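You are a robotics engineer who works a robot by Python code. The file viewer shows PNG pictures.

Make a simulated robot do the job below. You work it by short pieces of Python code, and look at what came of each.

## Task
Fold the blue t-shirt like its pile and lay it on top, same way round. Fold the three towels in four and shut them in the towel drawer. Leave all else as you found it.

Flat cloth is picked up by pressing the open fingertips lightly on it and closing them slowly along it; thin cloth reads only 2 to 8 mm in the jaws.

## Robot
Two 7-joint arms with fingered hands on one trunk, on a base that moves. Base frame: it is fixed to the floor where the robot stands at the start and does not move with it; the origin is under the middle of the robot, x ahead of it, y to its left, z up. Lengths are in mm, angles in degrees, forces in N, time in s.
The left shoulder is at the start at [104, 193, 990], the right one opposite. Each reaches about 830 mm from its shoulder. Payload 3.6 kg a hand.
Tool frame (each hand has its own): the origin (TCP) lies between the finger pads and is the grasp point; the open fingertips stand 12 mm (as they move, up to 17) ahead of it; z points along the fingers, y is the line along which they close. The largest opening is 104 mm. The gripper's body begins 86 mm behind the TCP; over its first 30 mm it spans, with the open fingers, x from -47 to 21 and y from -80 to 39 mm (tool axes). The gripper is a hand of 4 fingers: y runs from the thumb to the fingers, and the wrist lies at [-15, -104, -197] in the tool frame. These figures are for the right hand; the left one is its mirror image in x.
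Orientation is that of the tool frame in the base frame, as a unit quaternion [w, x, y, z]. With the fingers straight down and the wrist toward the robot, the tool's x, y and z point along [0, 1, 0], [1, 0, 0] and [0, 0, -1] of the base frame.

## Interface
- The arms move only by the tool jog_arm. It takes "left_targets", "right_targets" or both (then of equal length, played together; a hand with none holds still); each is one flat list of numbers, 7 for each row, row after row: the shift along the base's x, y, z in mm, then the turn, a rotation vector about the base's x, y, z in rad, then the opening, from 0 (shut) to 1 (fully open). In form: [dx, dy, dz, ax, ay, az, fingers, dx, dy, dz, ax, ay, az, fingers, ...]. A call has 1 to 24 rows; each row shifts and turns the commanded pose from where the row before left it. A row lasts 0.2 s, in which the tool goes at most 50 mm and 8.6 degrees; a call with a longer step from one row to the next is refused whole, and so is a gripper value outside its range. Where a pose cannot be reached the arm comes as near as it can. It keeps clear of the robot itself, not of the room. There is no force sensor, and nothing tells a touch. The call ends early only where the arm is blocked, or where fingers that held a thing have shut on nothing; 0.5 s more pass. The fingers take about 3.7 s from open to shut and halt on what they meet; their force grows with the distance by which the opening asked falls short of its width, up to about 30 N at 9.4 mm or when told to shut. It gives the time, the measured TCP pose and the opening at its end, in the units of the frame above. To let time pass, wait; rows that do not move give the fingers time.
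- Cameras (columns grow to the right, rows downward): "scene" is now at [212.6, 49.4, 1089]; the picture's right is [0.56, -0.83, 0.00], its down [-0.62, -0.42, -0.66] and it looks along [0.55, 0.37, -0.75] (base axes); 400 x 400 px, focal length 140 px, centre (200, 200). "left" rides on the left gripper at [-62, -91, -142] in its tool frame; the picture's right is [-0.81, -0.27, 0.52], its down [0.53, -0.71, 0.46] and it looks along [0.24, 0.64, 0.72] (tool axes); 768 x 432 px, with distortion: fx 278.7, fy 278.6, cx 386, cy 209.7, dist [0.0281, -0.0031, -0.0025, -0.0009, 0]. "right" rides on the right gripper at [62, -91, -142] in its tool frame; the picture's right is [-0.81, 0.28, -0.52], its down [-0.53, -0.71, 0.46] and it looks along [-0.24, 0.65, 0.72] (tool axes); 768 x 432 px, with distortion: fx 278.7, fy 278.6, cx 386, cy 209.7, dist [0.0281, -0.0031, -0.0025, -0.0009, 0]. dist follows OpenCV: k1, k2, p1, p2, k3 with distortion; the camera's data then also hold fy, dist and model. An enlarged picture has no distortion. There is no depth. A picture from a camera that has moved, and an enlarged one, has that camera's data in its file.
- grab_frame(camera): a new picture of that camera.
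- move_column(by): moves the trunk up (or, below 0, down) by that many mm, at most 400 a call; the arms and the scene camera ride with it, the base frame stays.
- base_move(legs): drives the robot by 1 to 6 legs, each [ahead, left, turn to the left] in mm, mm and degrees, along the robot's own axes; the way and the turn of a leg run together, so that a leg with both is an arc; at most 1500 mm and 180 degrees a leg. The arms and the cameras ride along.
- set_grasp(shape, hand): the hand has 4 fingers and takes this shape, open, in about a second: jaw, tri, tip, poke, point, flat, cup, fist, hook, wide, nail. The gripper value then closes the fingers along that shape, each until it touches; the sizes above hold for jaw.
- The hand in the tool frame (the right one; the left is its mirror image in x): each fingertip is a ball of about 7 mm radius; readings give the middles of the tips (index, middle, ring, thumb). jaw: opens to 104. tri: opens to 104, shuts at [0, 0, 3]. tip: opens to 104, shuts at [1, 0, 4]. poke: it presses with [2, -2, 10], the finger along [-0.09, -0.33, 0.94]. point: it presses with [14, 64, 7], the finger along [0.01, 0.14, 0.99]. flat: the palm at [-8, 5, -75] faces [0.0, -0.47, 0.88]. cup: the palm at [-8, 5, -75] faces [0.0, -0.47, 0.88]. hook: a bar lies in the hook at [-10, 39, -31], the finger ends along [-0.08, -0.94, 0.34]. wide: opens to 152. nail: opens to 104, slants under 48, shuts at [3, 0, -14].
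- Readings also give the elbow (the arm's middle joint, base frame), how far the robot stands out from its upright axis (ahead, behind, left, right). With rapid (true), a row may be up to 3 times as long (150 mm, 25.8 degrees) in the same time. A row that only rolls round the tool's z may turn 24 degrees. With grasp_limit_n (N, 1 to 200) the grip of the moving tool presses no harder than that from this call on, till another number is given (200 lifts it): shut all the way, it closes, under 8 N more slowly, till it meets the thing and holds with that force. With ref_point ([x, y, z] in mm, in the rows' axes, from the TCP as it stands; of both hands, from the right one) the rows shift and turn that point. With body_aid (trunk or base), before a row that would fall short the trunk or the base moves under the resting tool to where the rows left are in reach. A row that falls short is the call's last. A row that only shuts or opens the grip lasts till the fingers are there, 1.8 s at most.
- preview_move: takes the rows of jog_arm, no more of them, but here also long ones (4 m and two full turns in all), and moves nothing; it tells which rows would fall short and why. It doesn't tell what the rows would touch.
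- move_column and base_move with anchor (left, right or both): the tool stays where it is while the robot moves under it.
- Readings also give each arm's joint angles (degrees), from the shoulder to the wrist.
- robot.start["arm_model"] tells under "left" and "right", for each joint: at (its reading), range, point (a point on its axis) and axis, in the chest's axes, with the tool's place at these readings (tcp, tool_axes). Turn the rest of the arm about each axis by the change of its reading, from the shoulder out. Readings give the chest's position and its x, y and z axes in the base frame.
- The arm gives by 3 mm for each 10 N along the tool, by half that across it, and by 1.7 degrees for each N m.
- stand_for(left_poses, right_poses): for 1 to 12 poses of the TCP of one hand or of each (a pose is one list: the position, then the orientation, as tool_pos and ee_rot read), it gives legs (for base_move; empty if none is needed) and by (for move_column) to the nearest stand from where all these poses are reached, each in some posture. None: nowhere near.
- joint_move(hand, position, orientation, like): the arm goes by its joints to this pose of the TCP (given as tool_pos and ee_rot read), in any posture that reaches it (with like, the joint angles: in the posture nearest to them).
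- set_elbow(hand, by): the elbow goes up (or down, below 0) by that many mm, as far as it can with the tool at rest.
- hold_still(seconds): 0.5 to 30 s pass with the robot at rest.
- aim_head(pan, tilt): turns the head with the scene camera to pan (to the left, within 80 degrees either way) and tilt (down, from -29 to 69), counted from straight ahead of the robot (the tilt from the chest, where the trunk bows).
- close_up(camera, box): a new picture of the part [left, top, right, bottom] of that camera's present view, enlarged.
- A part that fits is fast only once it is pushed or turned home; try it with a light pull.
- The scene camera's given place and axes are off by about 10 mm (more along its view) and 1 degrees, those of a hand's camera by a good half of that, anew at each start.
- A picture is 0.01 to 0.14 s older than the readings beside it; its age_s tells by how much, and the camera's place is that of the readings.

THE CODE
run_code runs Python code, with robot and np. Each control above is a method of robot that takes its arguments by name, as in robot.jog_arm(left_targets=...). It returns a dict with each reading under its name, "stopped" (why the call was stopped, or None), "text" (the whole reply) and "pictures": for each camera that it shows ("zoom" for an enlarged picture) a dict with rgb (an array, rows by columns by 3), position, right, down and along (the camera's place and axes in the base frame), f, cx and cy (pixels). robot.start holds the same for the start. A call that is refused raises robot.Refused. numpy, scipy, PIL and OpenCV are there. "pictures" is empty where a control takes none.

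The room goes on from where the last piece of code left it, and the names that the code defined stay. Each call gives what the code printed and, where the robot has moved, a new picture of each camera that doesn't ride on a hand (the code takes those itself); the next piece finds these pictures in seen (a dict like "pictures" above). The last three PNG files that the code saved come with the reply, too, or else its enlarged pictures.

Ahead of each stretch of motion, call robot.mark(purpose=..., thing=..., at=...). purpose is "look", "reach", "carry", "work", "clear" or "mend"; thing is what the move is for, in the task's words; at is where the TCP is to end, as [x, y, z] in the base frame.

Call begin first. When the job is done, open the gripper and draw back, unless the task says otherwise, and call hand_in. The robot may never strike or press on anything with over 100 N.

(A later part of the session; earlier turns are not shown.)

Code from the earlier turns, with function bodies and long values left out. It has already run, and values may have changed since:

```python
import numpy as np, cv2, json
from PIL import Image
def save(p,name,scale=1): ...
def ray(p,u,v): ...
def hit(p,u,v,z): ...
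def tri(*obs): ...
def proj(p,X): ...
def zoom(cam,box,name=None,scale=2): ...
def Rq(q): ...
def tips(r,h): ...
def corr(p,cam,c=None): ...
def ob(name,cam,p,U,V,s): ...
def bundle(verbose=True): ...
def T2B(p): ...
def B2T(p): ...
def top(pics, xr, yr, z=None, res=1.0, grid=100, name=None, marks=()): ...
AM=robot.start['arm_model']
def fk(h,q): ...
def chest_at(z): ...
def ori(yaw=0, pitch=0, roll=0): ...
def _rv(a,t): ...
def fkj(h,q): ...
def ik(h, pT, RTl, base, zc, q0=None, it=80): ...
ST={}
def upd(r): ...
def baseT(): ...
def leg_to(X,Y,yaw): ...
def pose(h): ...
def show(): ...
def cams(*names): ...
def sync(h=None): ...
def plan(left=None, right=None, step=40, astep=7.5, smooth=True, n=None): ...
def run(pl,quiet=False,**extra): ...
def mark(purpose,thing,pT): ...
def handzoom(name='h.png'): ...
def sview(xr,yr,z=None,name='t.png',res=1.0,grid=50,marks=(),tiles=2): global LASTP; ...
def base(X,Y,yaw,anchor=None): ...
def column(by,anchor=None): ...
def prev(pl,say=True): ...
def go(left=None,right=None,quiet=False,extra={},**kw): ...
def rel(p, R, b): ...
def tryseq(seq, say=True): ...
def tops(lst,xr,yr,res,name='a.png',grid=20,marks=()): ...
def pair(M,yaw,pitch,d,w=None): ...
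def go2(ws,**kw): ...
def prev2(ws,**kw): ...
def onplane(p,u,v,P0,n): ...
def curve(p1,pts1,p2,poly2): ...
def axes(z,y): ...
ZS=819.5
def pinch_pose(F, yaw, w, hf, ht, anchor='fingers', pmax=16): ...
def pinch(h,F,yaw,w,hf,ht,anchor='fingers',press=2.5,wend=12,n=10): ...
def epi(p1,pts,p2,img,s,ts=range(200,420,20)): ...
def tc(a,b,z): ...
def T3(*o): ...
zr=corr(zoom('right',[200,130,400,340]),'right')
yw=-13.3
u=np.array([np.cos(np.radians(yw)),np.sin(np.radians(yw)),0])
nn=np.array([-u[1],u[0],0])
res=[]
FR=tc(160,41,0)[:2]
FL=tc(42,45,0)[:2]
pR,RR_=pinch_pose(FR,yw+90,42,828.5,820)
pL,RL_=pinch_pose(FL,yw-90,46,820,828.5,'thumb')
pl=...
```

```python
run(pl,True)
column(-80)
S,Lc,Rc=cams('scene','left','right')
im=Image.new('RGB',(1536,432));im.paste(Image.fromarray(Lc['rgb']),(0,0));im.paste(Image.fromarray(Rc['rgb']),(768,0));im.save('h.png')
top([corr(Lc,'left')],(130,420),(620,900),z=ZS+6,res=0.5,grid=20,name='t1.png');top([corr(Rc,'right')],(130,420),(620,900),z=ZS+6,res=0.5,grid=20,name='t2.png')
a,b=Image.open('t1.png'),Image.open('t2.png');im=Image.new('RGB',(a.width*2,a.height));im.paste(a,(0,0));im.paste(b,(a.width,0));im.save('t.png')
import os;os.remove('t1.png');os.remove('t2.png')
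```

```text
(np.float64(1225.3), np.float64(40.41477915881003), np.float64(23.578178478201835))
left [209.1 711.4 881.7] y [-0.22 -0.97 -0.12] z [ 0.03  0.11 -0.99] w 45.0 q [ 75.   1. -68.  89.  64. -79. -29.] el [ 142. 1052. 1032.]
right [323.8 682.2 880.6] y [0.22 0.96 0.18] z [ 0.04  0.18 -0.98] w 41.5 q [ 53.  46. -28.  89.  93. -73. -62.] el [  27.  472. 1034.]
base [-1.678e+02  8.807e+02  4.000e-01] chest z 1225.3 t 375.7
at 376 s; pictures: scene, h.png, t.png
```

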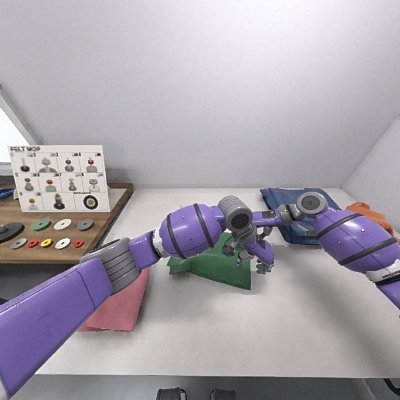

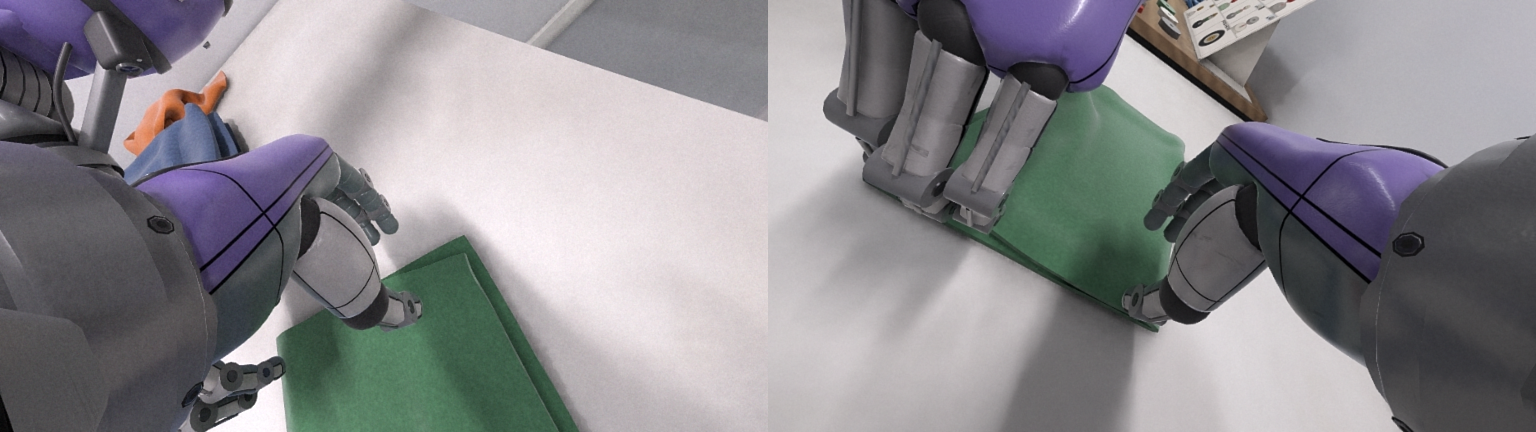

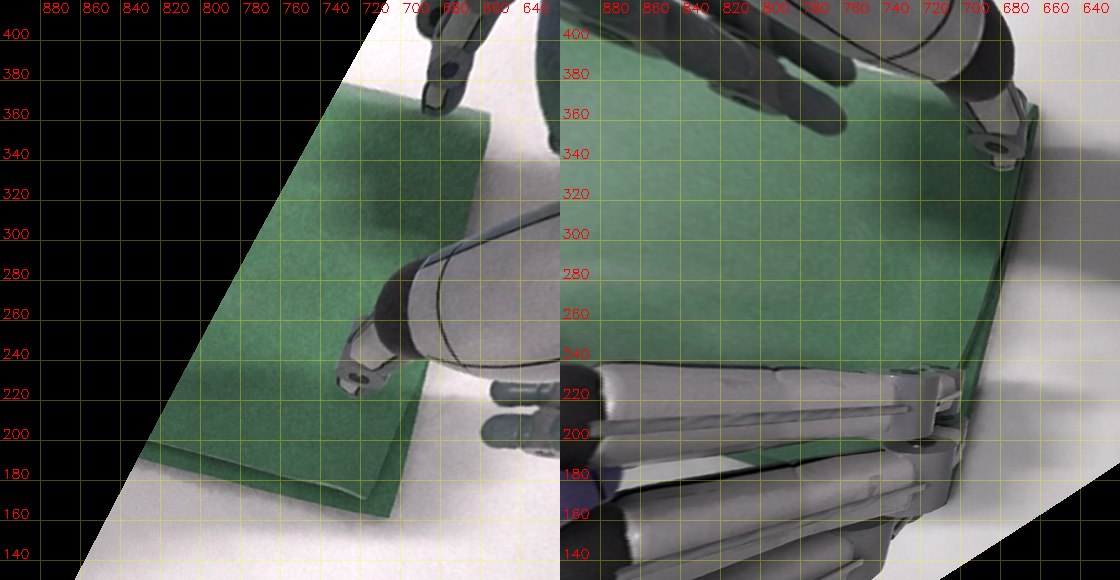

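```python
O=np.array([163,706,0.])
FR=tc(160,41,0)[:2];FL=tc(42,45,0)[:2]
def P2(w):
    a=pinch_pose(FL,yw-90,w+4*(w>20),820,828.5,'thumb');b=pinch_pose(FR,yw+90,w,828.5,820);return a,b
arc=[(40,850,-8,0),(62,895,0,0),(110,935,8,3),(165,944,15,7),(228,918,22,12),(270,880,27,15),(284,856,28,15)]
AL=[(tc(42,b,z),ori(yw-90+dy,p)) for b,z,p,dy in arc];AR=[(tc(160,b,z),ori(yw+90-dy,-p)) for b,z,p,dy in arc]
B=tuple(baseT())
tryseq([(B,*P2(42)),(B,*P2(14))]+[(B,l,r) for l,r in zip(AL,AR)])
print(P2(14)[0][0],P2(14)[1][0])
```

```text
every row is in reach
[210.96399163 726.33274787 834.39534606] [324.79108566 694.922684   835.4861238 ]
at 376 s; pictures: scene
```

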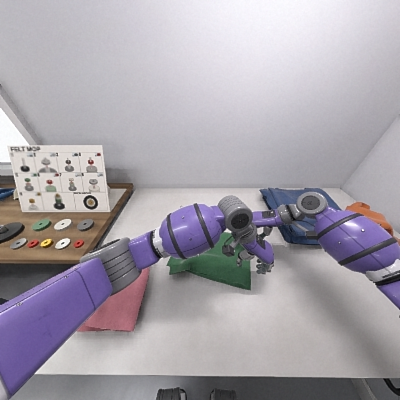

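```python
dz=np.array([0,0,2.5])
a,b=P2(42)
mark('reach','green towel',b[0])
go(left=[(a[0]+[0,0,10],a[1],46),(a[0]-dz,a[1],46)],right=[(b[0]+[0,0,10],b[1],42),(b[0]-dz,b[1],42)],step=14)
wl=[];wr=[]
for k in np.linspace(42,14,5)[1:]:
    a=pinch_pose(FL,yw-90,k+4*(k-14)/28,820,828.5,'thumb');b=pinch_pose(FR,yw+90,k,828.5,820)
    wl.append((a[0]-dz,a[1],k+4*(k-14)/28));wr.append((b[0]-dz,b[1],k))
go(left=wl,right=wr,n=10,quiet=True,smooth=False)
go(left=[(None,None,0)],right=[(None,None,0)],n=3)
zl=zoom('left',[300,150,560,360],'zl.png',1.5);zr=zoom('right',[200,150,460,360],'zr.png',1.5)
```

```text
left [206.7 710.2 834.2] err [-0.6 -0.7  2.2] w 45.0 tipz [3.2, 3.7, -0.6, 2.4] q [ 71.   1. -70.  84.  62. -74. -34.]
right [321.5 681.1 836.9] err [-0.2 -0.5  5. ] w 42.2 tipz [3.2, 4.7, 0.1, 3.1] q [ 51.  44. -29.  84.  92. -70. -67.]
left [211.  726.5 833.5] err [0.1 0.1 1.6] w 8.5 tipz [2.4, 2.4, 1.3, 1.0] q [ 74.  -1. -73.  83.  59. -79. -30.]
right [323.6 696.  834.7] err [-1.2  1.   1.7] w 7.5 tipz [4.3, 3.3, -0.3, 0.1] q [ 49.  42. -27.  82.  96. -69. -72.]
at 381 s; pictures: scene, zl.png, zr.png
```

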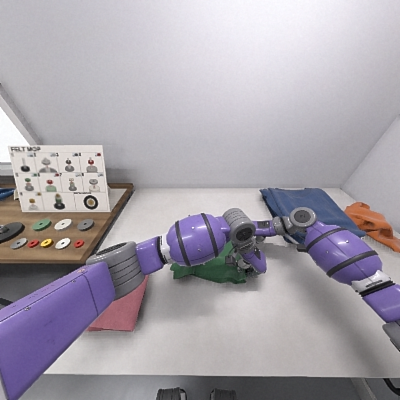

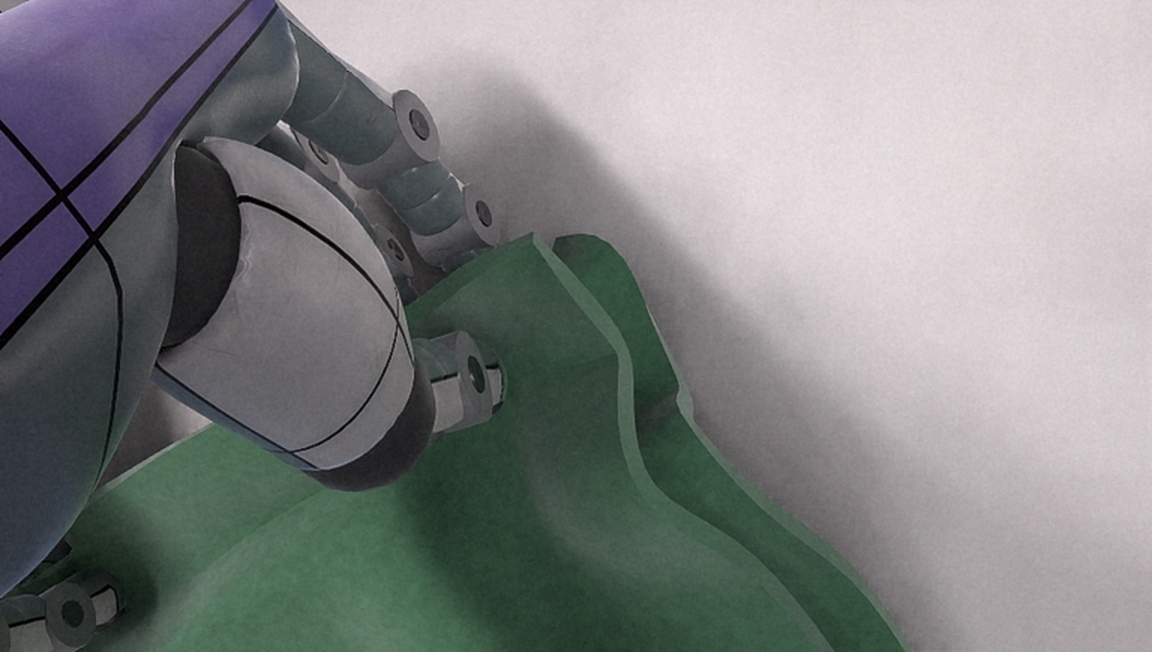

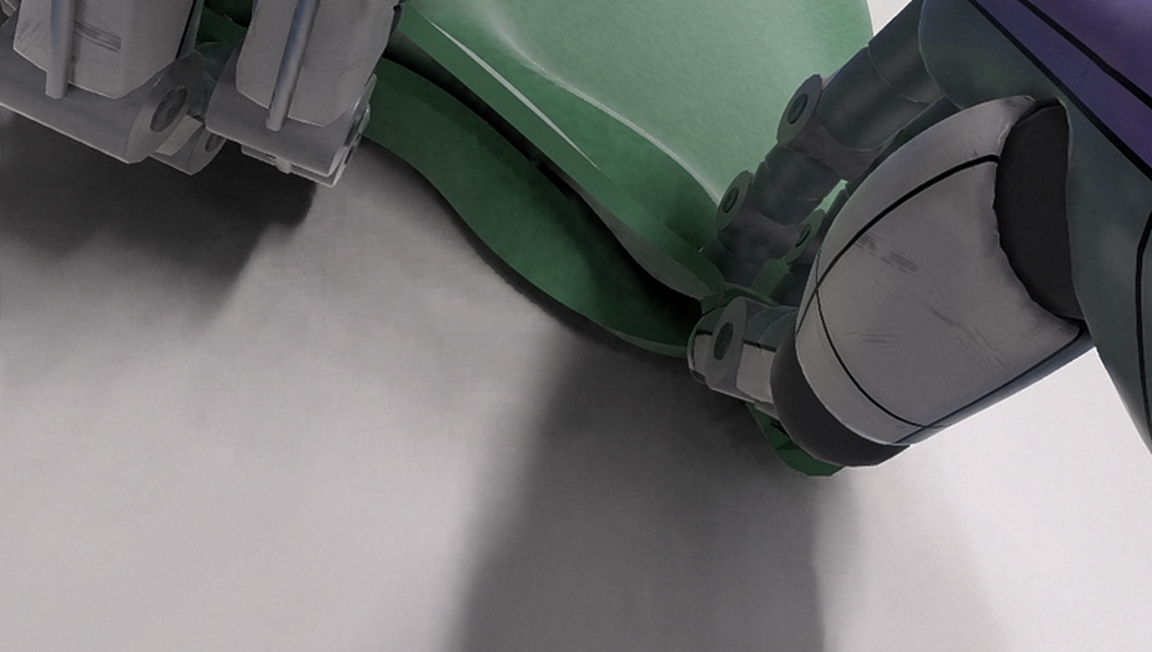

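```python
AL=[(tc(42,b,z),ori(yw-90+dy,p)) for b,z,p,dy in arc];AR=[(tc(160,b,z),ori(yw+90-dy,-p)) for b,z,p,dy in arc]
AL[0]=(tc(42,40,850),ori(yw-90,-10));AR[0]=(tc(160,37,850),ori(yw+90,12))
mark('work','green towel',AR[-1][0])
go(left=AL[:5],right=AR[:5],step=20)
S,Lc,Rc=cams('scene','left','right')
im=Image.new('RGB',(1536,432));im.paste(Image.fromarray(Lc['rgb']),(0,0));im.paste(Image.fromarray(Rc['rgb']),(768,0));im.save('h.png')
zs=corr(zoom('scene',[140,200,260,320]),'scene');save(zs,'zs.png',2)
```

```text
left [255.8 917.6 916.8] err [-0.6 -0.6 -1.2] w 5.8 tipz [3.8, 5.2, 1.3, -0.1] q [ 54.  37. -37. 104.  96. -68. -56.]
right [370.2 890.9 917.3] err [-1.  -0.2 -0.7] w 1.5 tipz [4.3, 3.0, 0.0, 1.9] q [ 85.   9. -56.  72.  57. -91. -15.]
at 385 s; pictures: scene, h.png, zs.png
```

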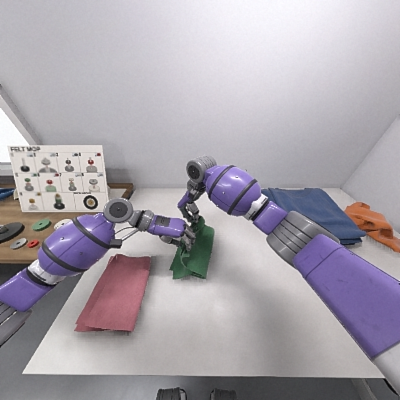

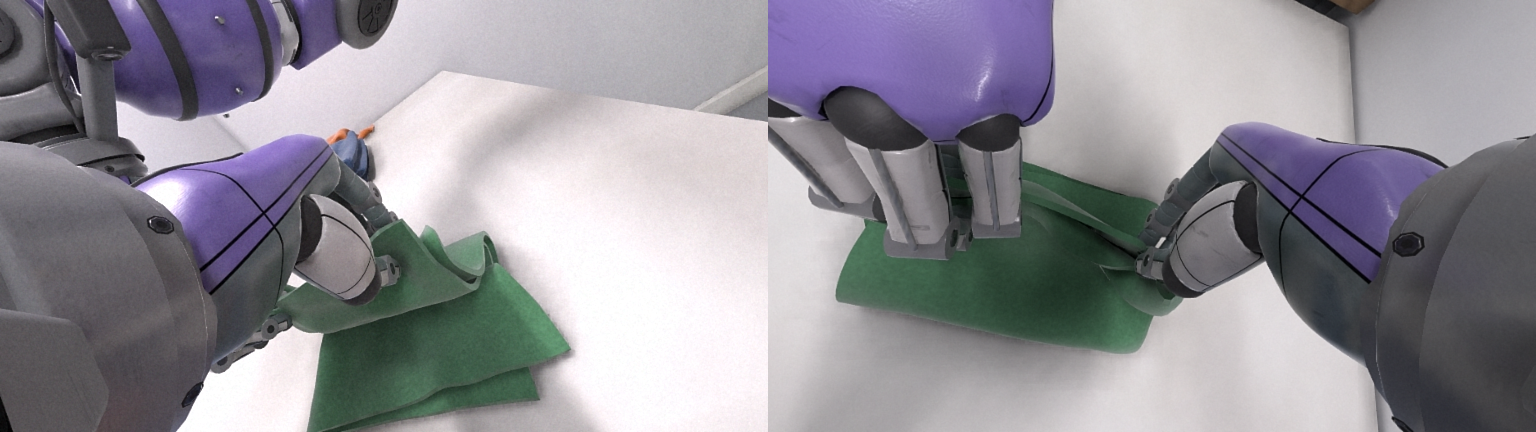

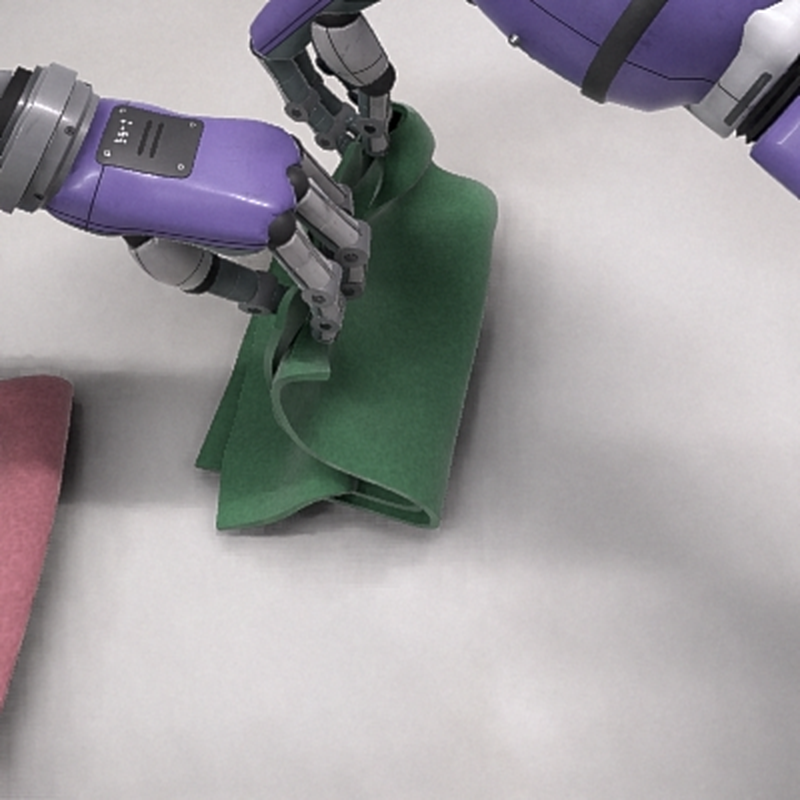

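```python
def tcinv(p): d=np.array(p)-O;return np.array([d@u,d@nn,p[2]]).round()
go(left=[(tc(42,262,885),ori(yw-90+15,28)),(tc(42,274,858),ori(yw-90+15,32))],right=[(tc(160,266,885),ori(yw+90-15,-28)),(tc(160,279,858),ori(yw+90-15,-34))],step=15)
S,Lc,Rc=cams('scene','left','right')
im=Image.new('RGB',(1536,432));im.paste(Image.fromarray(Lc['rgb']),(0,0));im.paste(Image.fromarray(Rc['rgb']),(768,0));im.save('h.png')
sview((150,470),(780,1060),z=ZS+10,res=0.4,grid=20)
```

```text
left [266.  962.5 856.3] err [-0.9 -0.5 -1.7] w 5.8 tipz [3.8, 5.2, 1.3, -0.1] q [ 44.  37. -29.  89. 108. -68. -80.]
right [381.7 941.  856.7] err [-1.2  0.3 -1.3] w 1.5 tipz [4.3, 3.0, 0.0, 1.9] q [ 94. -14. -74.  26.  64. -80. -22.]
at 387 s; pictures: scene, h.png, t.png
```

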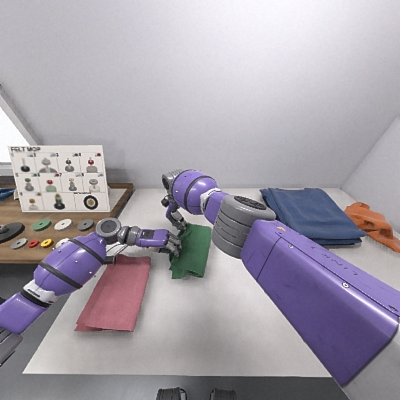

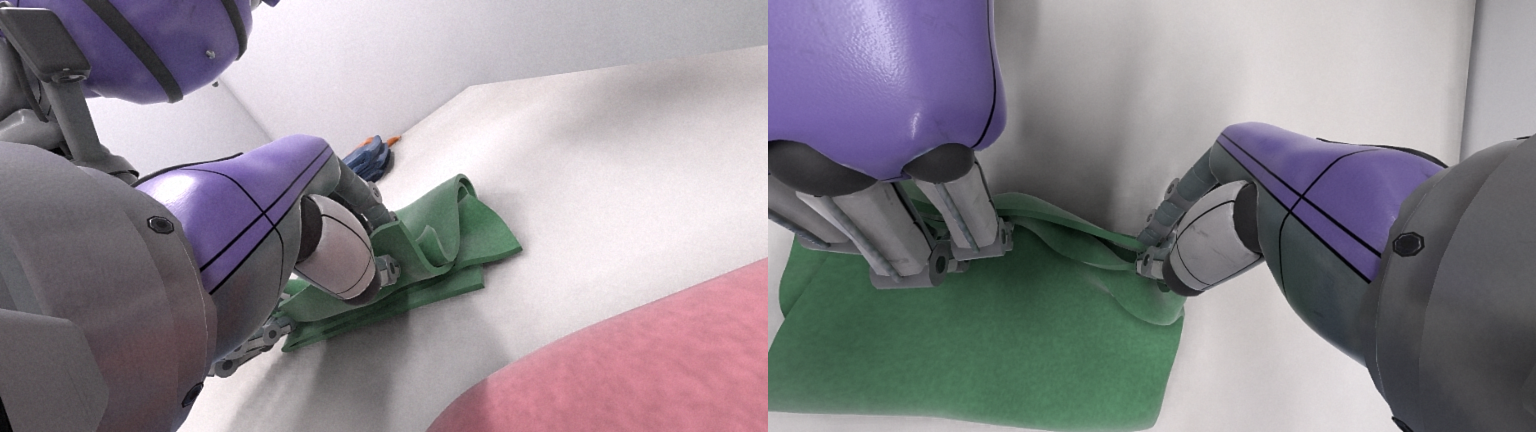

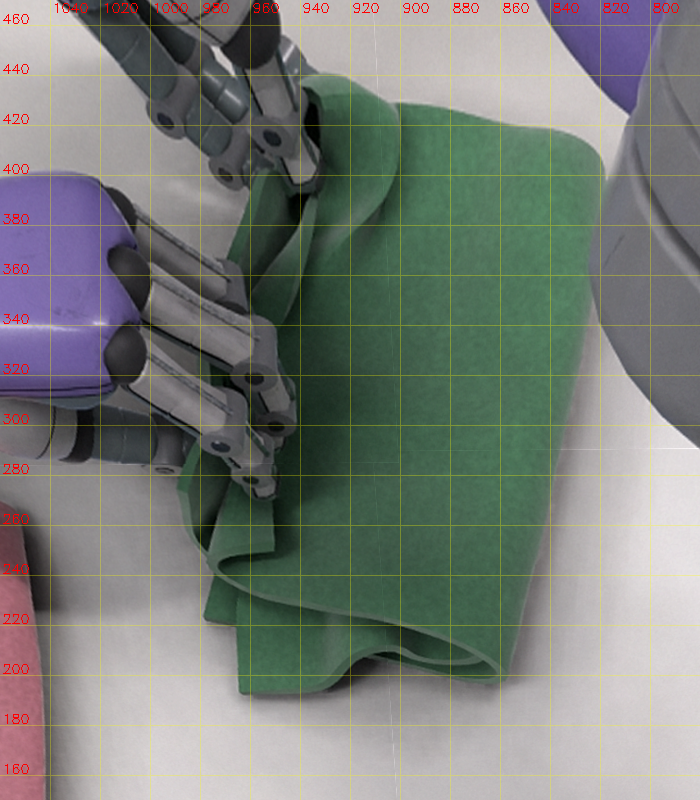

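```python
Lc_=corr(Lc,'left');Rc_=corr(Rc,'right')
for p,uv,z in[(Lc_,(485,289),ZS+1),(Lc_,(523,251),ZS+2),(Lc_,(283,351),ZS+2),(Rc_,(380,428),ZS+12),(Rc_,(10,413),ZS+12)]:
    X=B2T(hit(p,*uv,z));print(X.round(),tcinv(X))
zl=zoom('left',[270,150,560,360],'zl.png',1.5);zr=zoom('right',[200,170,460,380],'zr.png',1.5)
```

```text
[224. 976. 820.] [ -3. 277. 820.]
[193. 962. 821.] [-29. 256. 821.]
[413. 935. 821.] [191. 280. 821.]
[397. 812. 831.] [203. 157. 831.]
[197. 852. 831.] [ -1. 150. 831.]
at 387 s; pictures: zl.png, zr.png
```

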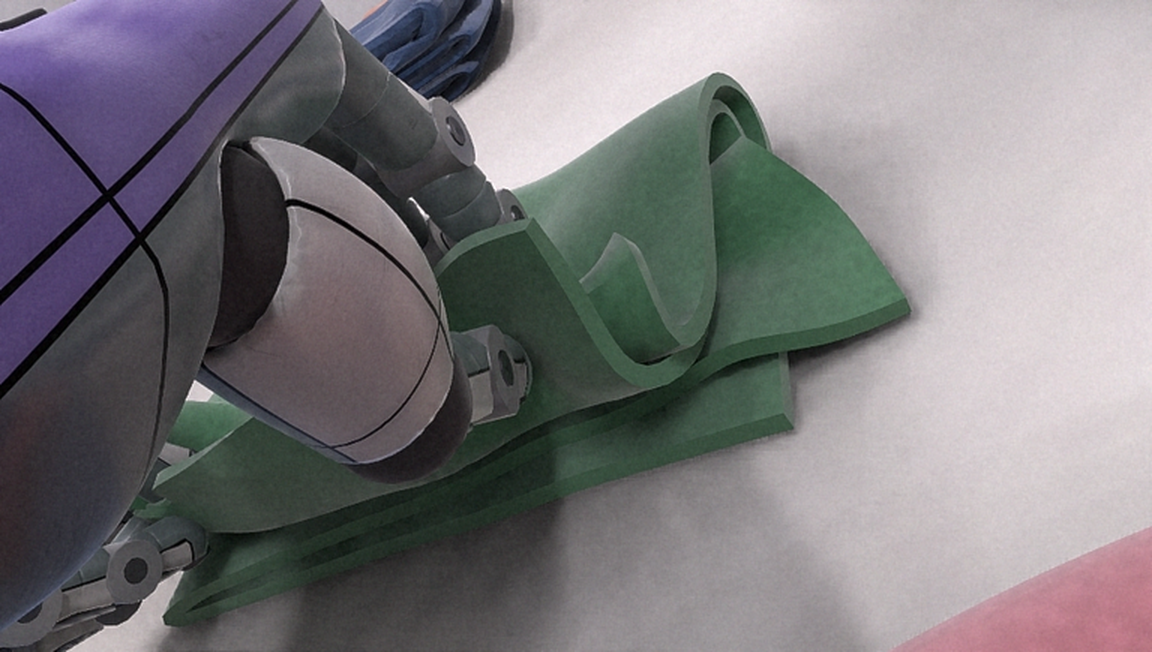

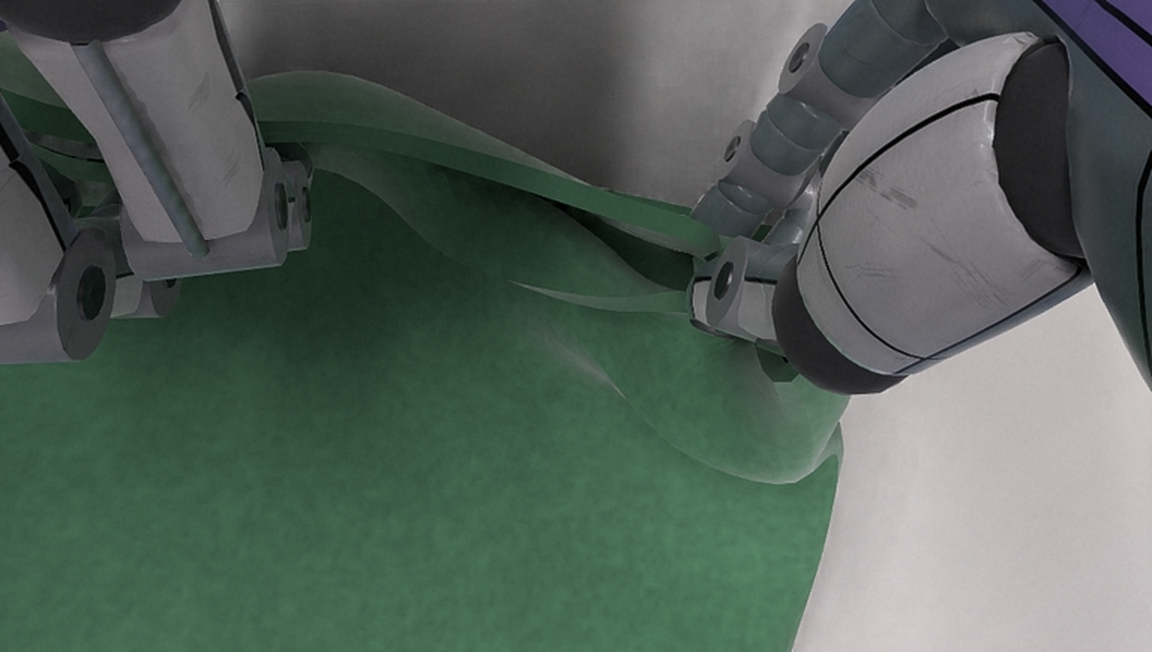

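```python
go(left=[(tc(38,260,880),ori(yw-90+12,34)),(tc(36,248,878),ori(yw-90+10,36)),(tc(36,254,857),ori(yw-90+10,38))],right=[(tc(156,267,880),ori(yw+90-14,-36)),(tc(154,256,878),ori(yw+90-12,-38)),(tc(154,262,857),ori(yw+90-12,-40))],step=12)
Lc,Rc=cams('left','right')
sview((150,470),(780,1060),z=ZS+10,res=0.5,grid=20)
zl=zoom('left',[270,150,560,360],'zl.png',1.5)
```

```text
left [255.5 943.4 856.7] err [-0.9 -1.5 -0.3] w 5.5 tipz [3.8, 5.2, 1.5, 0.3] q [ 44.  33. -30.  85. 113. -73. -87.]
right [371.9 925.4 856.4] err [-1.3 -0.1 -0.6] w 1.5 tipz [4.3, 3.0, 0.0, 1.9] q [ 96. -16. -81.  22.  69. -82. -25.]
at 389 s; pictures: scene, t.png, zl.png
```

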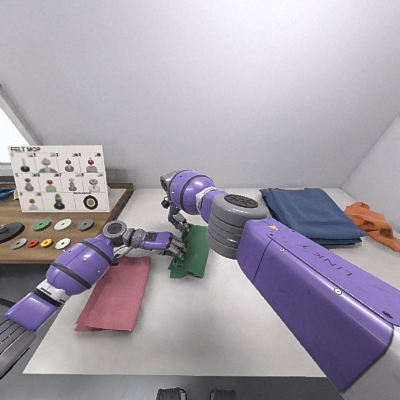

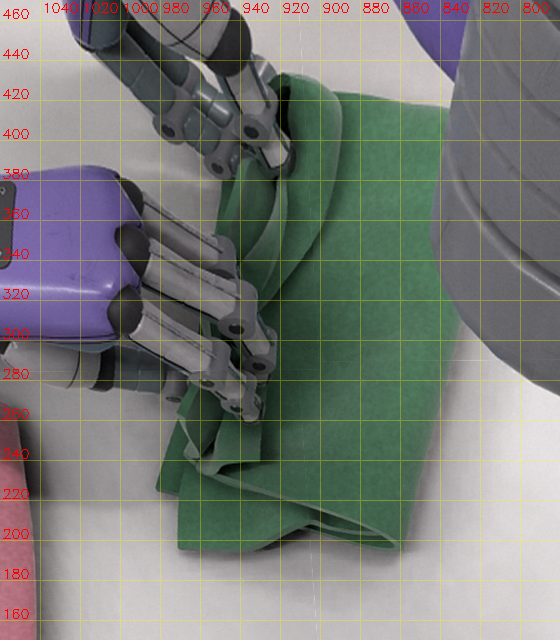

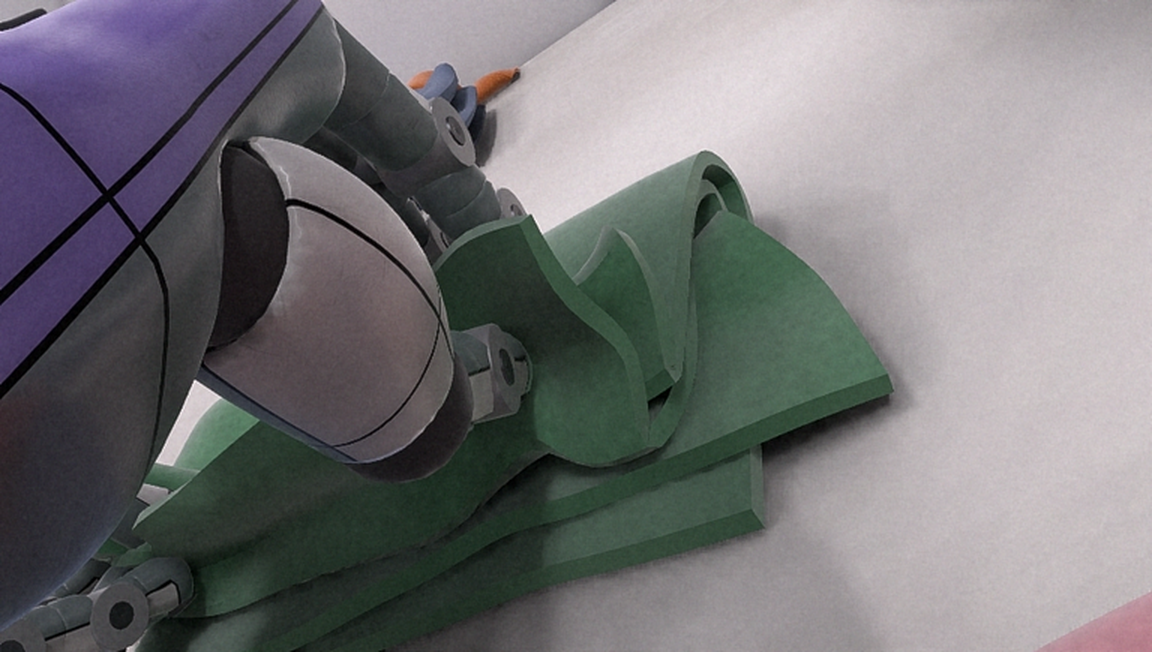

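```python
L=[(tc(38,272,860),ori(yw-90+12,34),0)];R=[(tc(156,279,860),ori(yw+90-14,-34),0)]
go(left=L,right=R,n=3,quiet=True)
go(left=[(tc(38,278,859),ori(yw-90+12,30),26)],right=[(tc(156,285,858),ori(yw+90-16,-26),26)],n=5,quiet=True)
mark('clear','green towel',tc(150,320,930))
L=[(tc(36,320,853),ori(yw-90+15,22),28),(tc(32,342,880),ori(yw-90+18,18),30),(tc(20,345,950),ori(yw-90+35,12),40)]
R=[(tc(158,325,850),ori(yw+90-22,-12),28),(tc(155,340,880),ori(yw+90-28,-6),30),(tc(135,300,965),ori(yw+90-40,4),40)]
pl=plan(L,R,step=16);prev(pl)
```

```text
11 rows every row is in reach
at 391 s; pictures: scene
```

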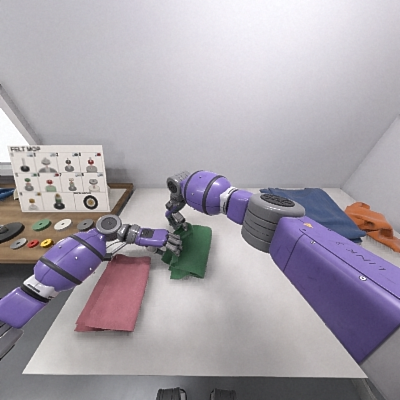

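```python
run(pl)
Lc,Rc=cams('left','right')
im=Image.new('RGB',(1536,432));im.paste(Image.fromarray(Lc['rgb']),(0,0));im.paste(Image.fromarray(Rc['rgb']),(768,0));im.save('h.png')
sview((150,470),(780,1060),z=ZS+10,res=0.5,grid=20)
```

```text
left [ 261.6 1036.3  948.7] err [-0.3 -0.9 -1.3] w 39.5 tipz [4.3, 4.3, 0.6, 3.3] q [ 48.  58. -28. 117.  90. -60. -34.]
right [362.8 966.6 964.3] err [-0.6 -0.3 -0.7] w 39.5 tipz [4.0, 4.0, 0.1, 2.8] q [ 95.  20. -79.  98.  46. -65.  45.]
at 394 s; pictures: scene, h.png, t.png
```

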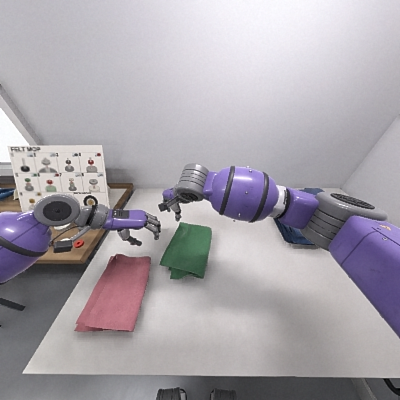

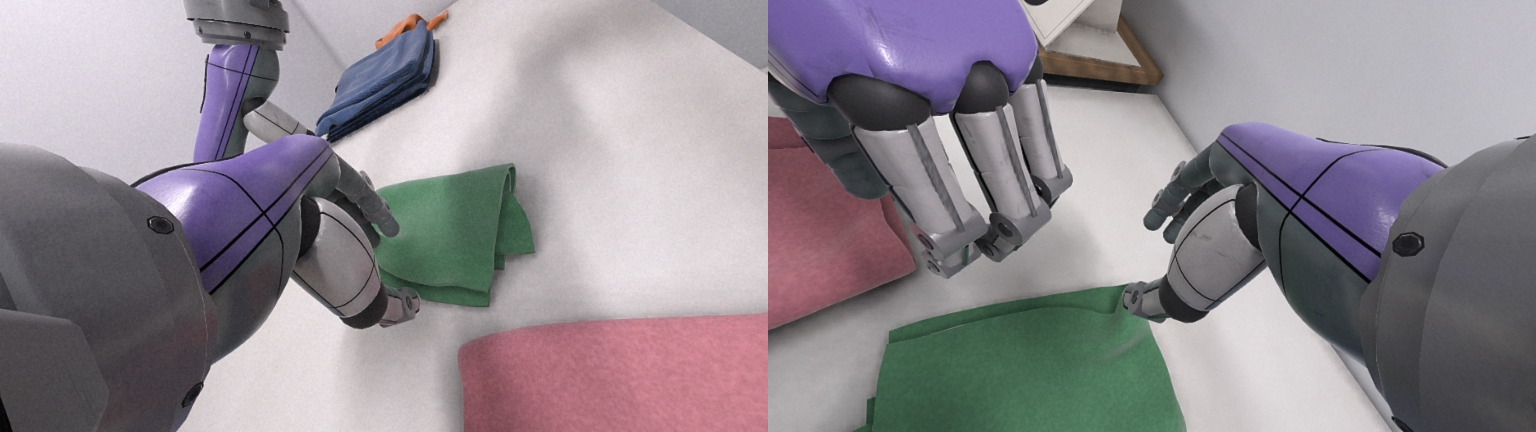

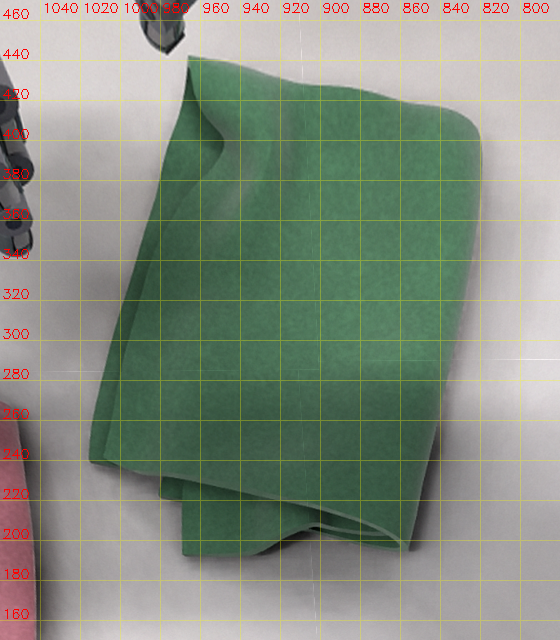

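```python
yL=yw-90+8;yR=yw+90-12
FL=tc(32,283,0)[:2];FR=tc(146,279,0)[:2]
def P2(w): return pinch_pose(FL,yL,w,829,820,'fingers'),pinch_pose(FR,yR,w+4*(w-14)/24,820,831,'thumb')
a,b=P2(38)
arc=[(278,880,10),(228,928,5),(172,946,0),(132,934,-5),(180,926,12),(225,892,26),(246,859,32)]
AL=[(tc(33,bb,z),ori(yL,p)) for bb,z,p in arc];AR=[(tc(148,bb,z),ori(yR,-p)) for bb,z,p in arc]
B=tuple(baseT())
ok=tryseq([(B,*P2(38)),(B,*P2(14))]+[(B,l,r) for l,r in zip(AL,AR)])
print(a[0],b[0],tcinv(a[0]),tcinv(b[0]))
if ok:
    mark('mend','green towel',a[0])
    go(left=[(a[0]+[0,0,45],a[1],38)],right=[(b[0]+[0,0,45],b[1],42)],step=25)
    Lc,Rc=cams('left','right')
    top([corr(Lc,'left')],(180,460),(880,1080),z=ZS+6,res=0.4,grid=20,name='t1.png');top([corr(Rc,'right')],(180,460),(880,1080),z=ZS+6,res=0.4,grid=20,name='t2.png')
    a_,b_=Image.open('t1.png'),Image.open('t2.png');im=Image.new('RGB',(a_.width*2,a_.height));im.paste(a_,(0,0));im.paste(b_,(a_.width,0));im.save('t.png');os.remove('t1.png');os.remove('t2.png')
    print(B2T(tips(ST,'left')).round(),B2T(tips(ST,'right')).round())
```

```text
every row is in reach
[ 261.67264526 1000.20863175  834.68344968] [381.24142995 969.25964748 835.70267475] [ 28. 309. 835.] [152. 306. 836.]
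left [262.3 999.5 878.2] err [ 0.7 -0.7 -1.5] w 39.0 tipz [4.3, 3.8, 0.6, 3.3] q [ 56.  44. -38.  97.  96. -76. -65.]
right [380.1 969.7 879.2] err [-1.2  0.4 -1.5] w 41.0 tipz [4.0, 4.3, 0.2, 2.8] q [ 94.   8. -82.  66.  75. -60.  -8.]
[[ 254.  974.  879.]
 [ 271.  973.  880.]
 [ 287.  970.  883.]
 [ 265. 1025.  869.]] [[385. 996. 871.]
 [401. 988. 870.]
 [417. 984. 874.]
 [368. 945. 881.]]
at 396 s; pictures: scene, t.png
```

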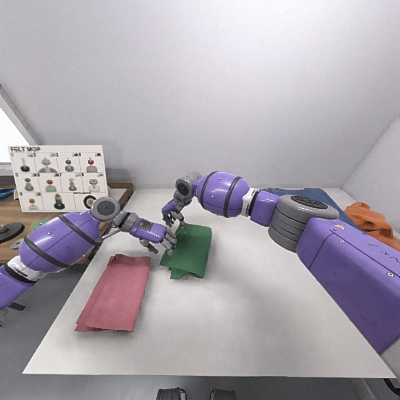

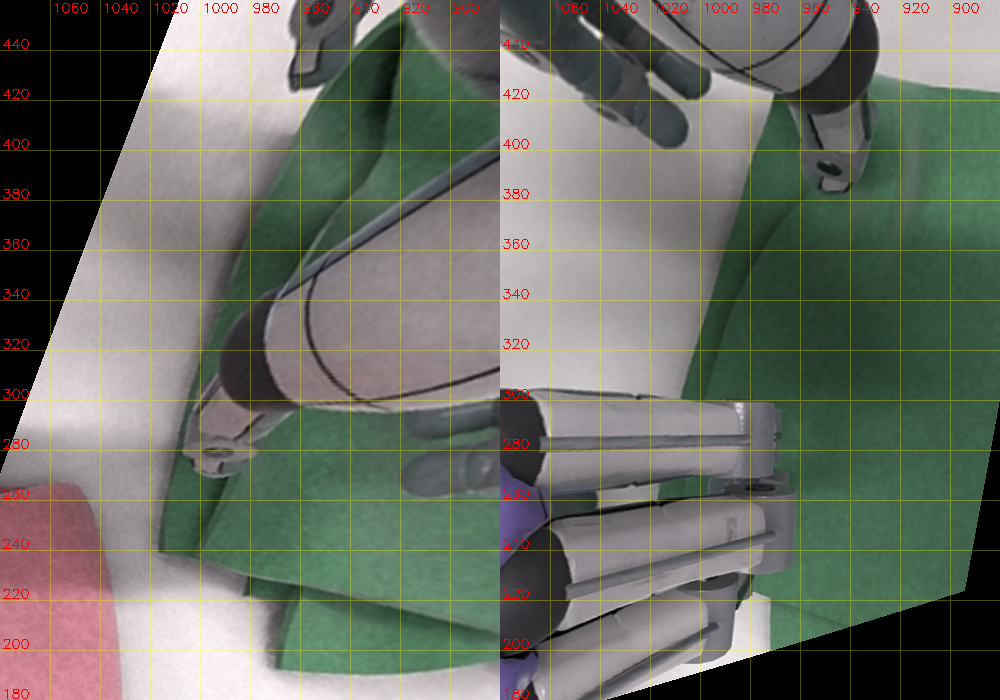

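```python
go(left=[(a[0]+[0,0,8],a[1],38),(a[0]-dz*.6,a[1],38)],right=[(b[0]+[0,0,8],b[1],42),(b[0]-dz*.6,b[1],42)],step=14,quiet=True)
wl=[];wr=[]
for k in np.linspace(38,14,5)[1:]:
    a,b=P2(k);wl.append((a[0]-dz*.8,a[1],k));wr.append((b[0]-dz*.8,b[1],k+4*(k-14)/24))
go(left=wl,right=wr,n=9,quiet=True,smooth=False)
go(left=[(None,None,0)],right=[(None,None,0)],n=3)
go(left=AL[:1],right=AR[:1],step=15)
zl=zoom('left',[270,150,560,400],'zl.png',1.5);zr=zoom('right',[200,170,460,380],'zr.png',1.5)
```

```text
left [261.9 988.  833.9] err [ 1.3 -0.5 -0.1] w 7.5 tipz [2.9, 3.3, 1.6, 0.0] q [ 52.  40. -38.  90.  98. -73. -75.]
right [374.1 958.9 837.1] err [-1.2  2.2  2.6] w 7.5 tipz [3.8, 3.9, 0.5, -0.1] q [ 93.   4. -86.  59.  75. -61. -11.]
left [259.8 968.4 878. ] err [ 0.7 -0.6 -2. ] w 5.5 tipz [4.1, 2.6, 0.1, 0.0] q [ 57.  40. -41. 100.  91. -75. -60.]
right [370.5 942.2 879.5] err [-0.5 -0.3 -0.5] w 7.0 tipz [3.8, 3.9, 0.5, -0.1] q [ 95.  14. -84.  74.  75. -59.  -6.]
at 405 s; pictures: scene, zl.png, zr.png
```

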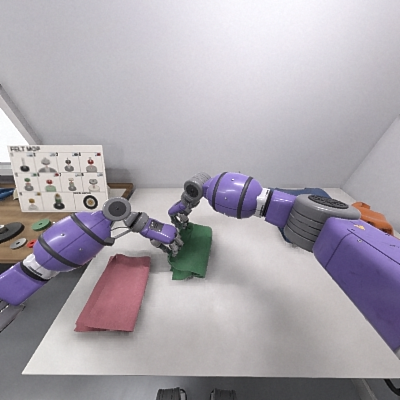

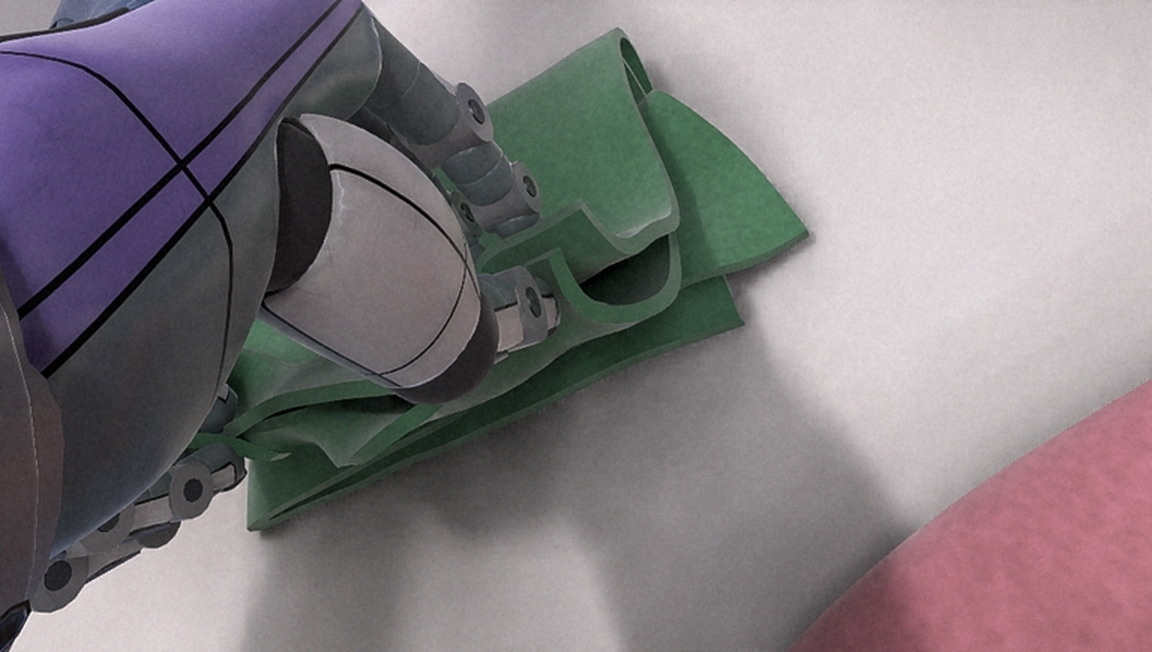

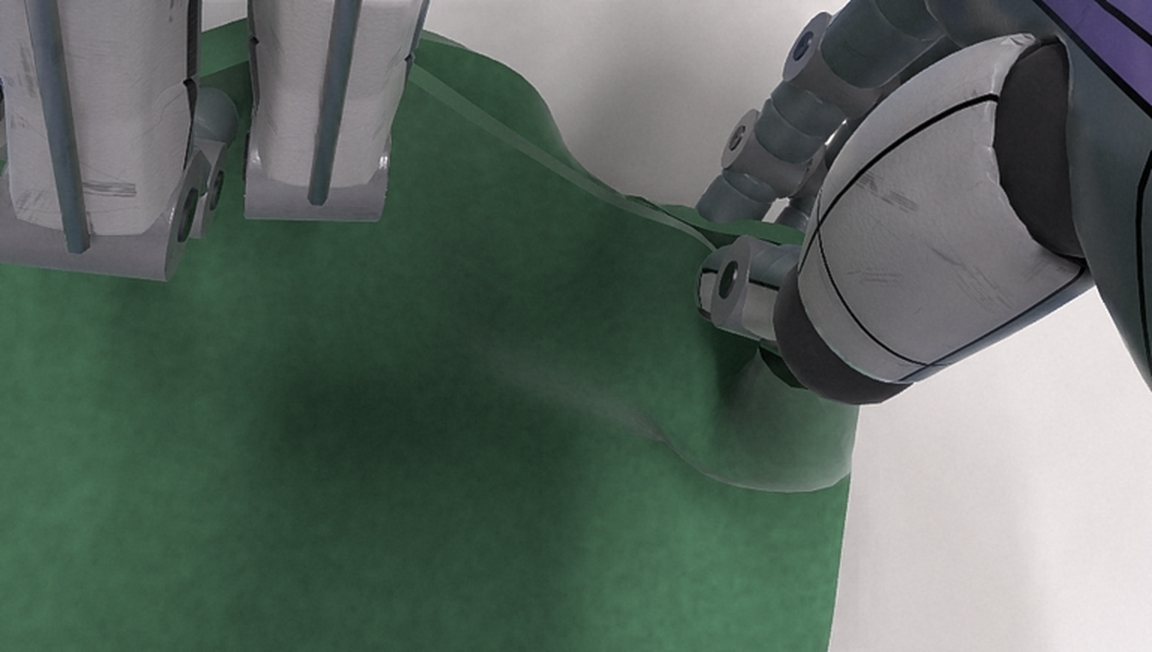

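```python
arc=[(232,935,6),(172,958,0),(125,946,-6)]
go(left=[(tc(33,bb,z),ori(yL,p)) for bb,z,p in arc],right=[(tc(148,bb,z),ori(yR,-p)) for bb,z,p in arc],step=18)
Lc,Rc=cams('left','right')
im=Image.new('RGB',(1536,432));im.paste(Image.fromarray(Lc['rgb']),(0,0));im.paste(Image.fromarray(Rc['rgb']),(768,0));im.save('h.png')
sview((150,470),(740,1060),z=ZS+4,res=0.5,grid=20)
```

```text
left [224.3 819.6 944.2] err [ 0.5 -0.5 -1.8] w 5.0 tipz [3.6, 2.6, 0.1, 0.0] q [ 76.  18. -58. 108.  70. -86. -21.]
right [335.1 793.4 945.1] err [-0.7 -0.2 -0.9] w 7.0 tipz [3.8, 3.9, 0.5, -0.5] q [ 89.  50. -73. 104.  86. -50. -17.]
at 412 s; pictures: scene, h.png, t.png
```

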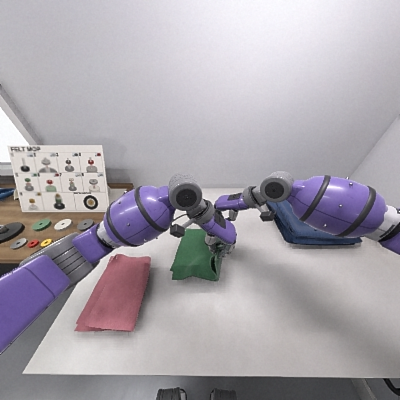

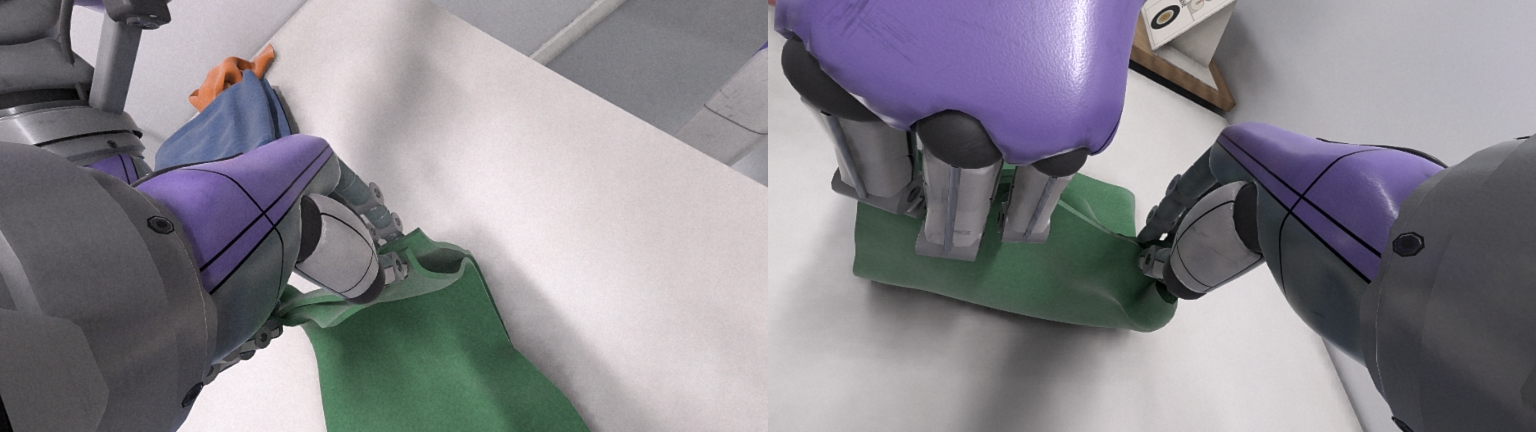

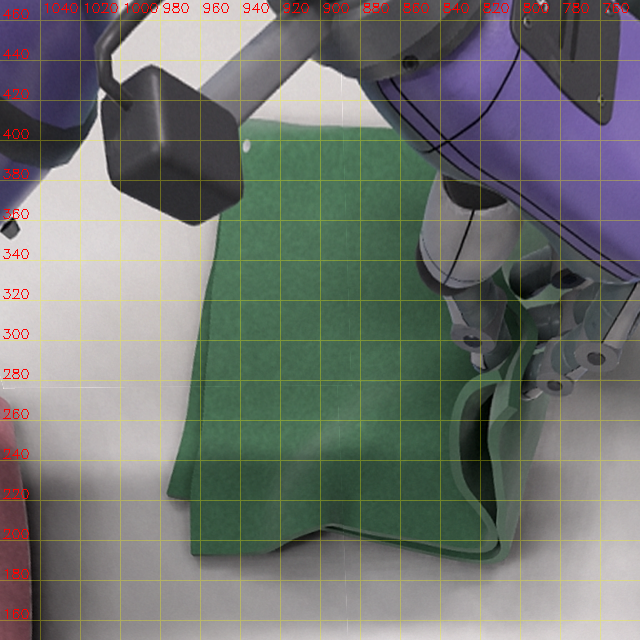

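```python
arc=[(175,935,10),(222,900,24),(248,864,32)]
go(left=[(tc(31,bb,z),ori(yL,p)) for bb,z,p in arc],right=[(tc(146,bb,z),ori(yR,-p)) for bb,z,p in arc],step=18)
Lc,Rc=cams('left','right')
im=Image.new('RGB',(1536,432));im.paste(Image.fromarray(Lc['rgb']),(0,0));im.paste(Image.fromarray(Rc['rgb']),(768,0));im.save('h.png')
sview((150,470),(740,1060),z=ZS+10,res=0.5,grid=20)
```

```text
left [251.1 939.3 862.2] err [ 0.9 -1.  -1.8] w 3.5 tipz [3.9, 3.4, 0.4, 0.8] q [ 47.  35. -33.  90. 108. -72. -81.]
right [361.8 913.  862.5] err [-0.4 -0.8 -1.5] w 7.0 tipz [3.8, 3.9, 0.5, -0.5] q [ 98.   2. -88.  54.  77. -77. -11.]
at 414 s; pictures: scene, h.png, t.png
```

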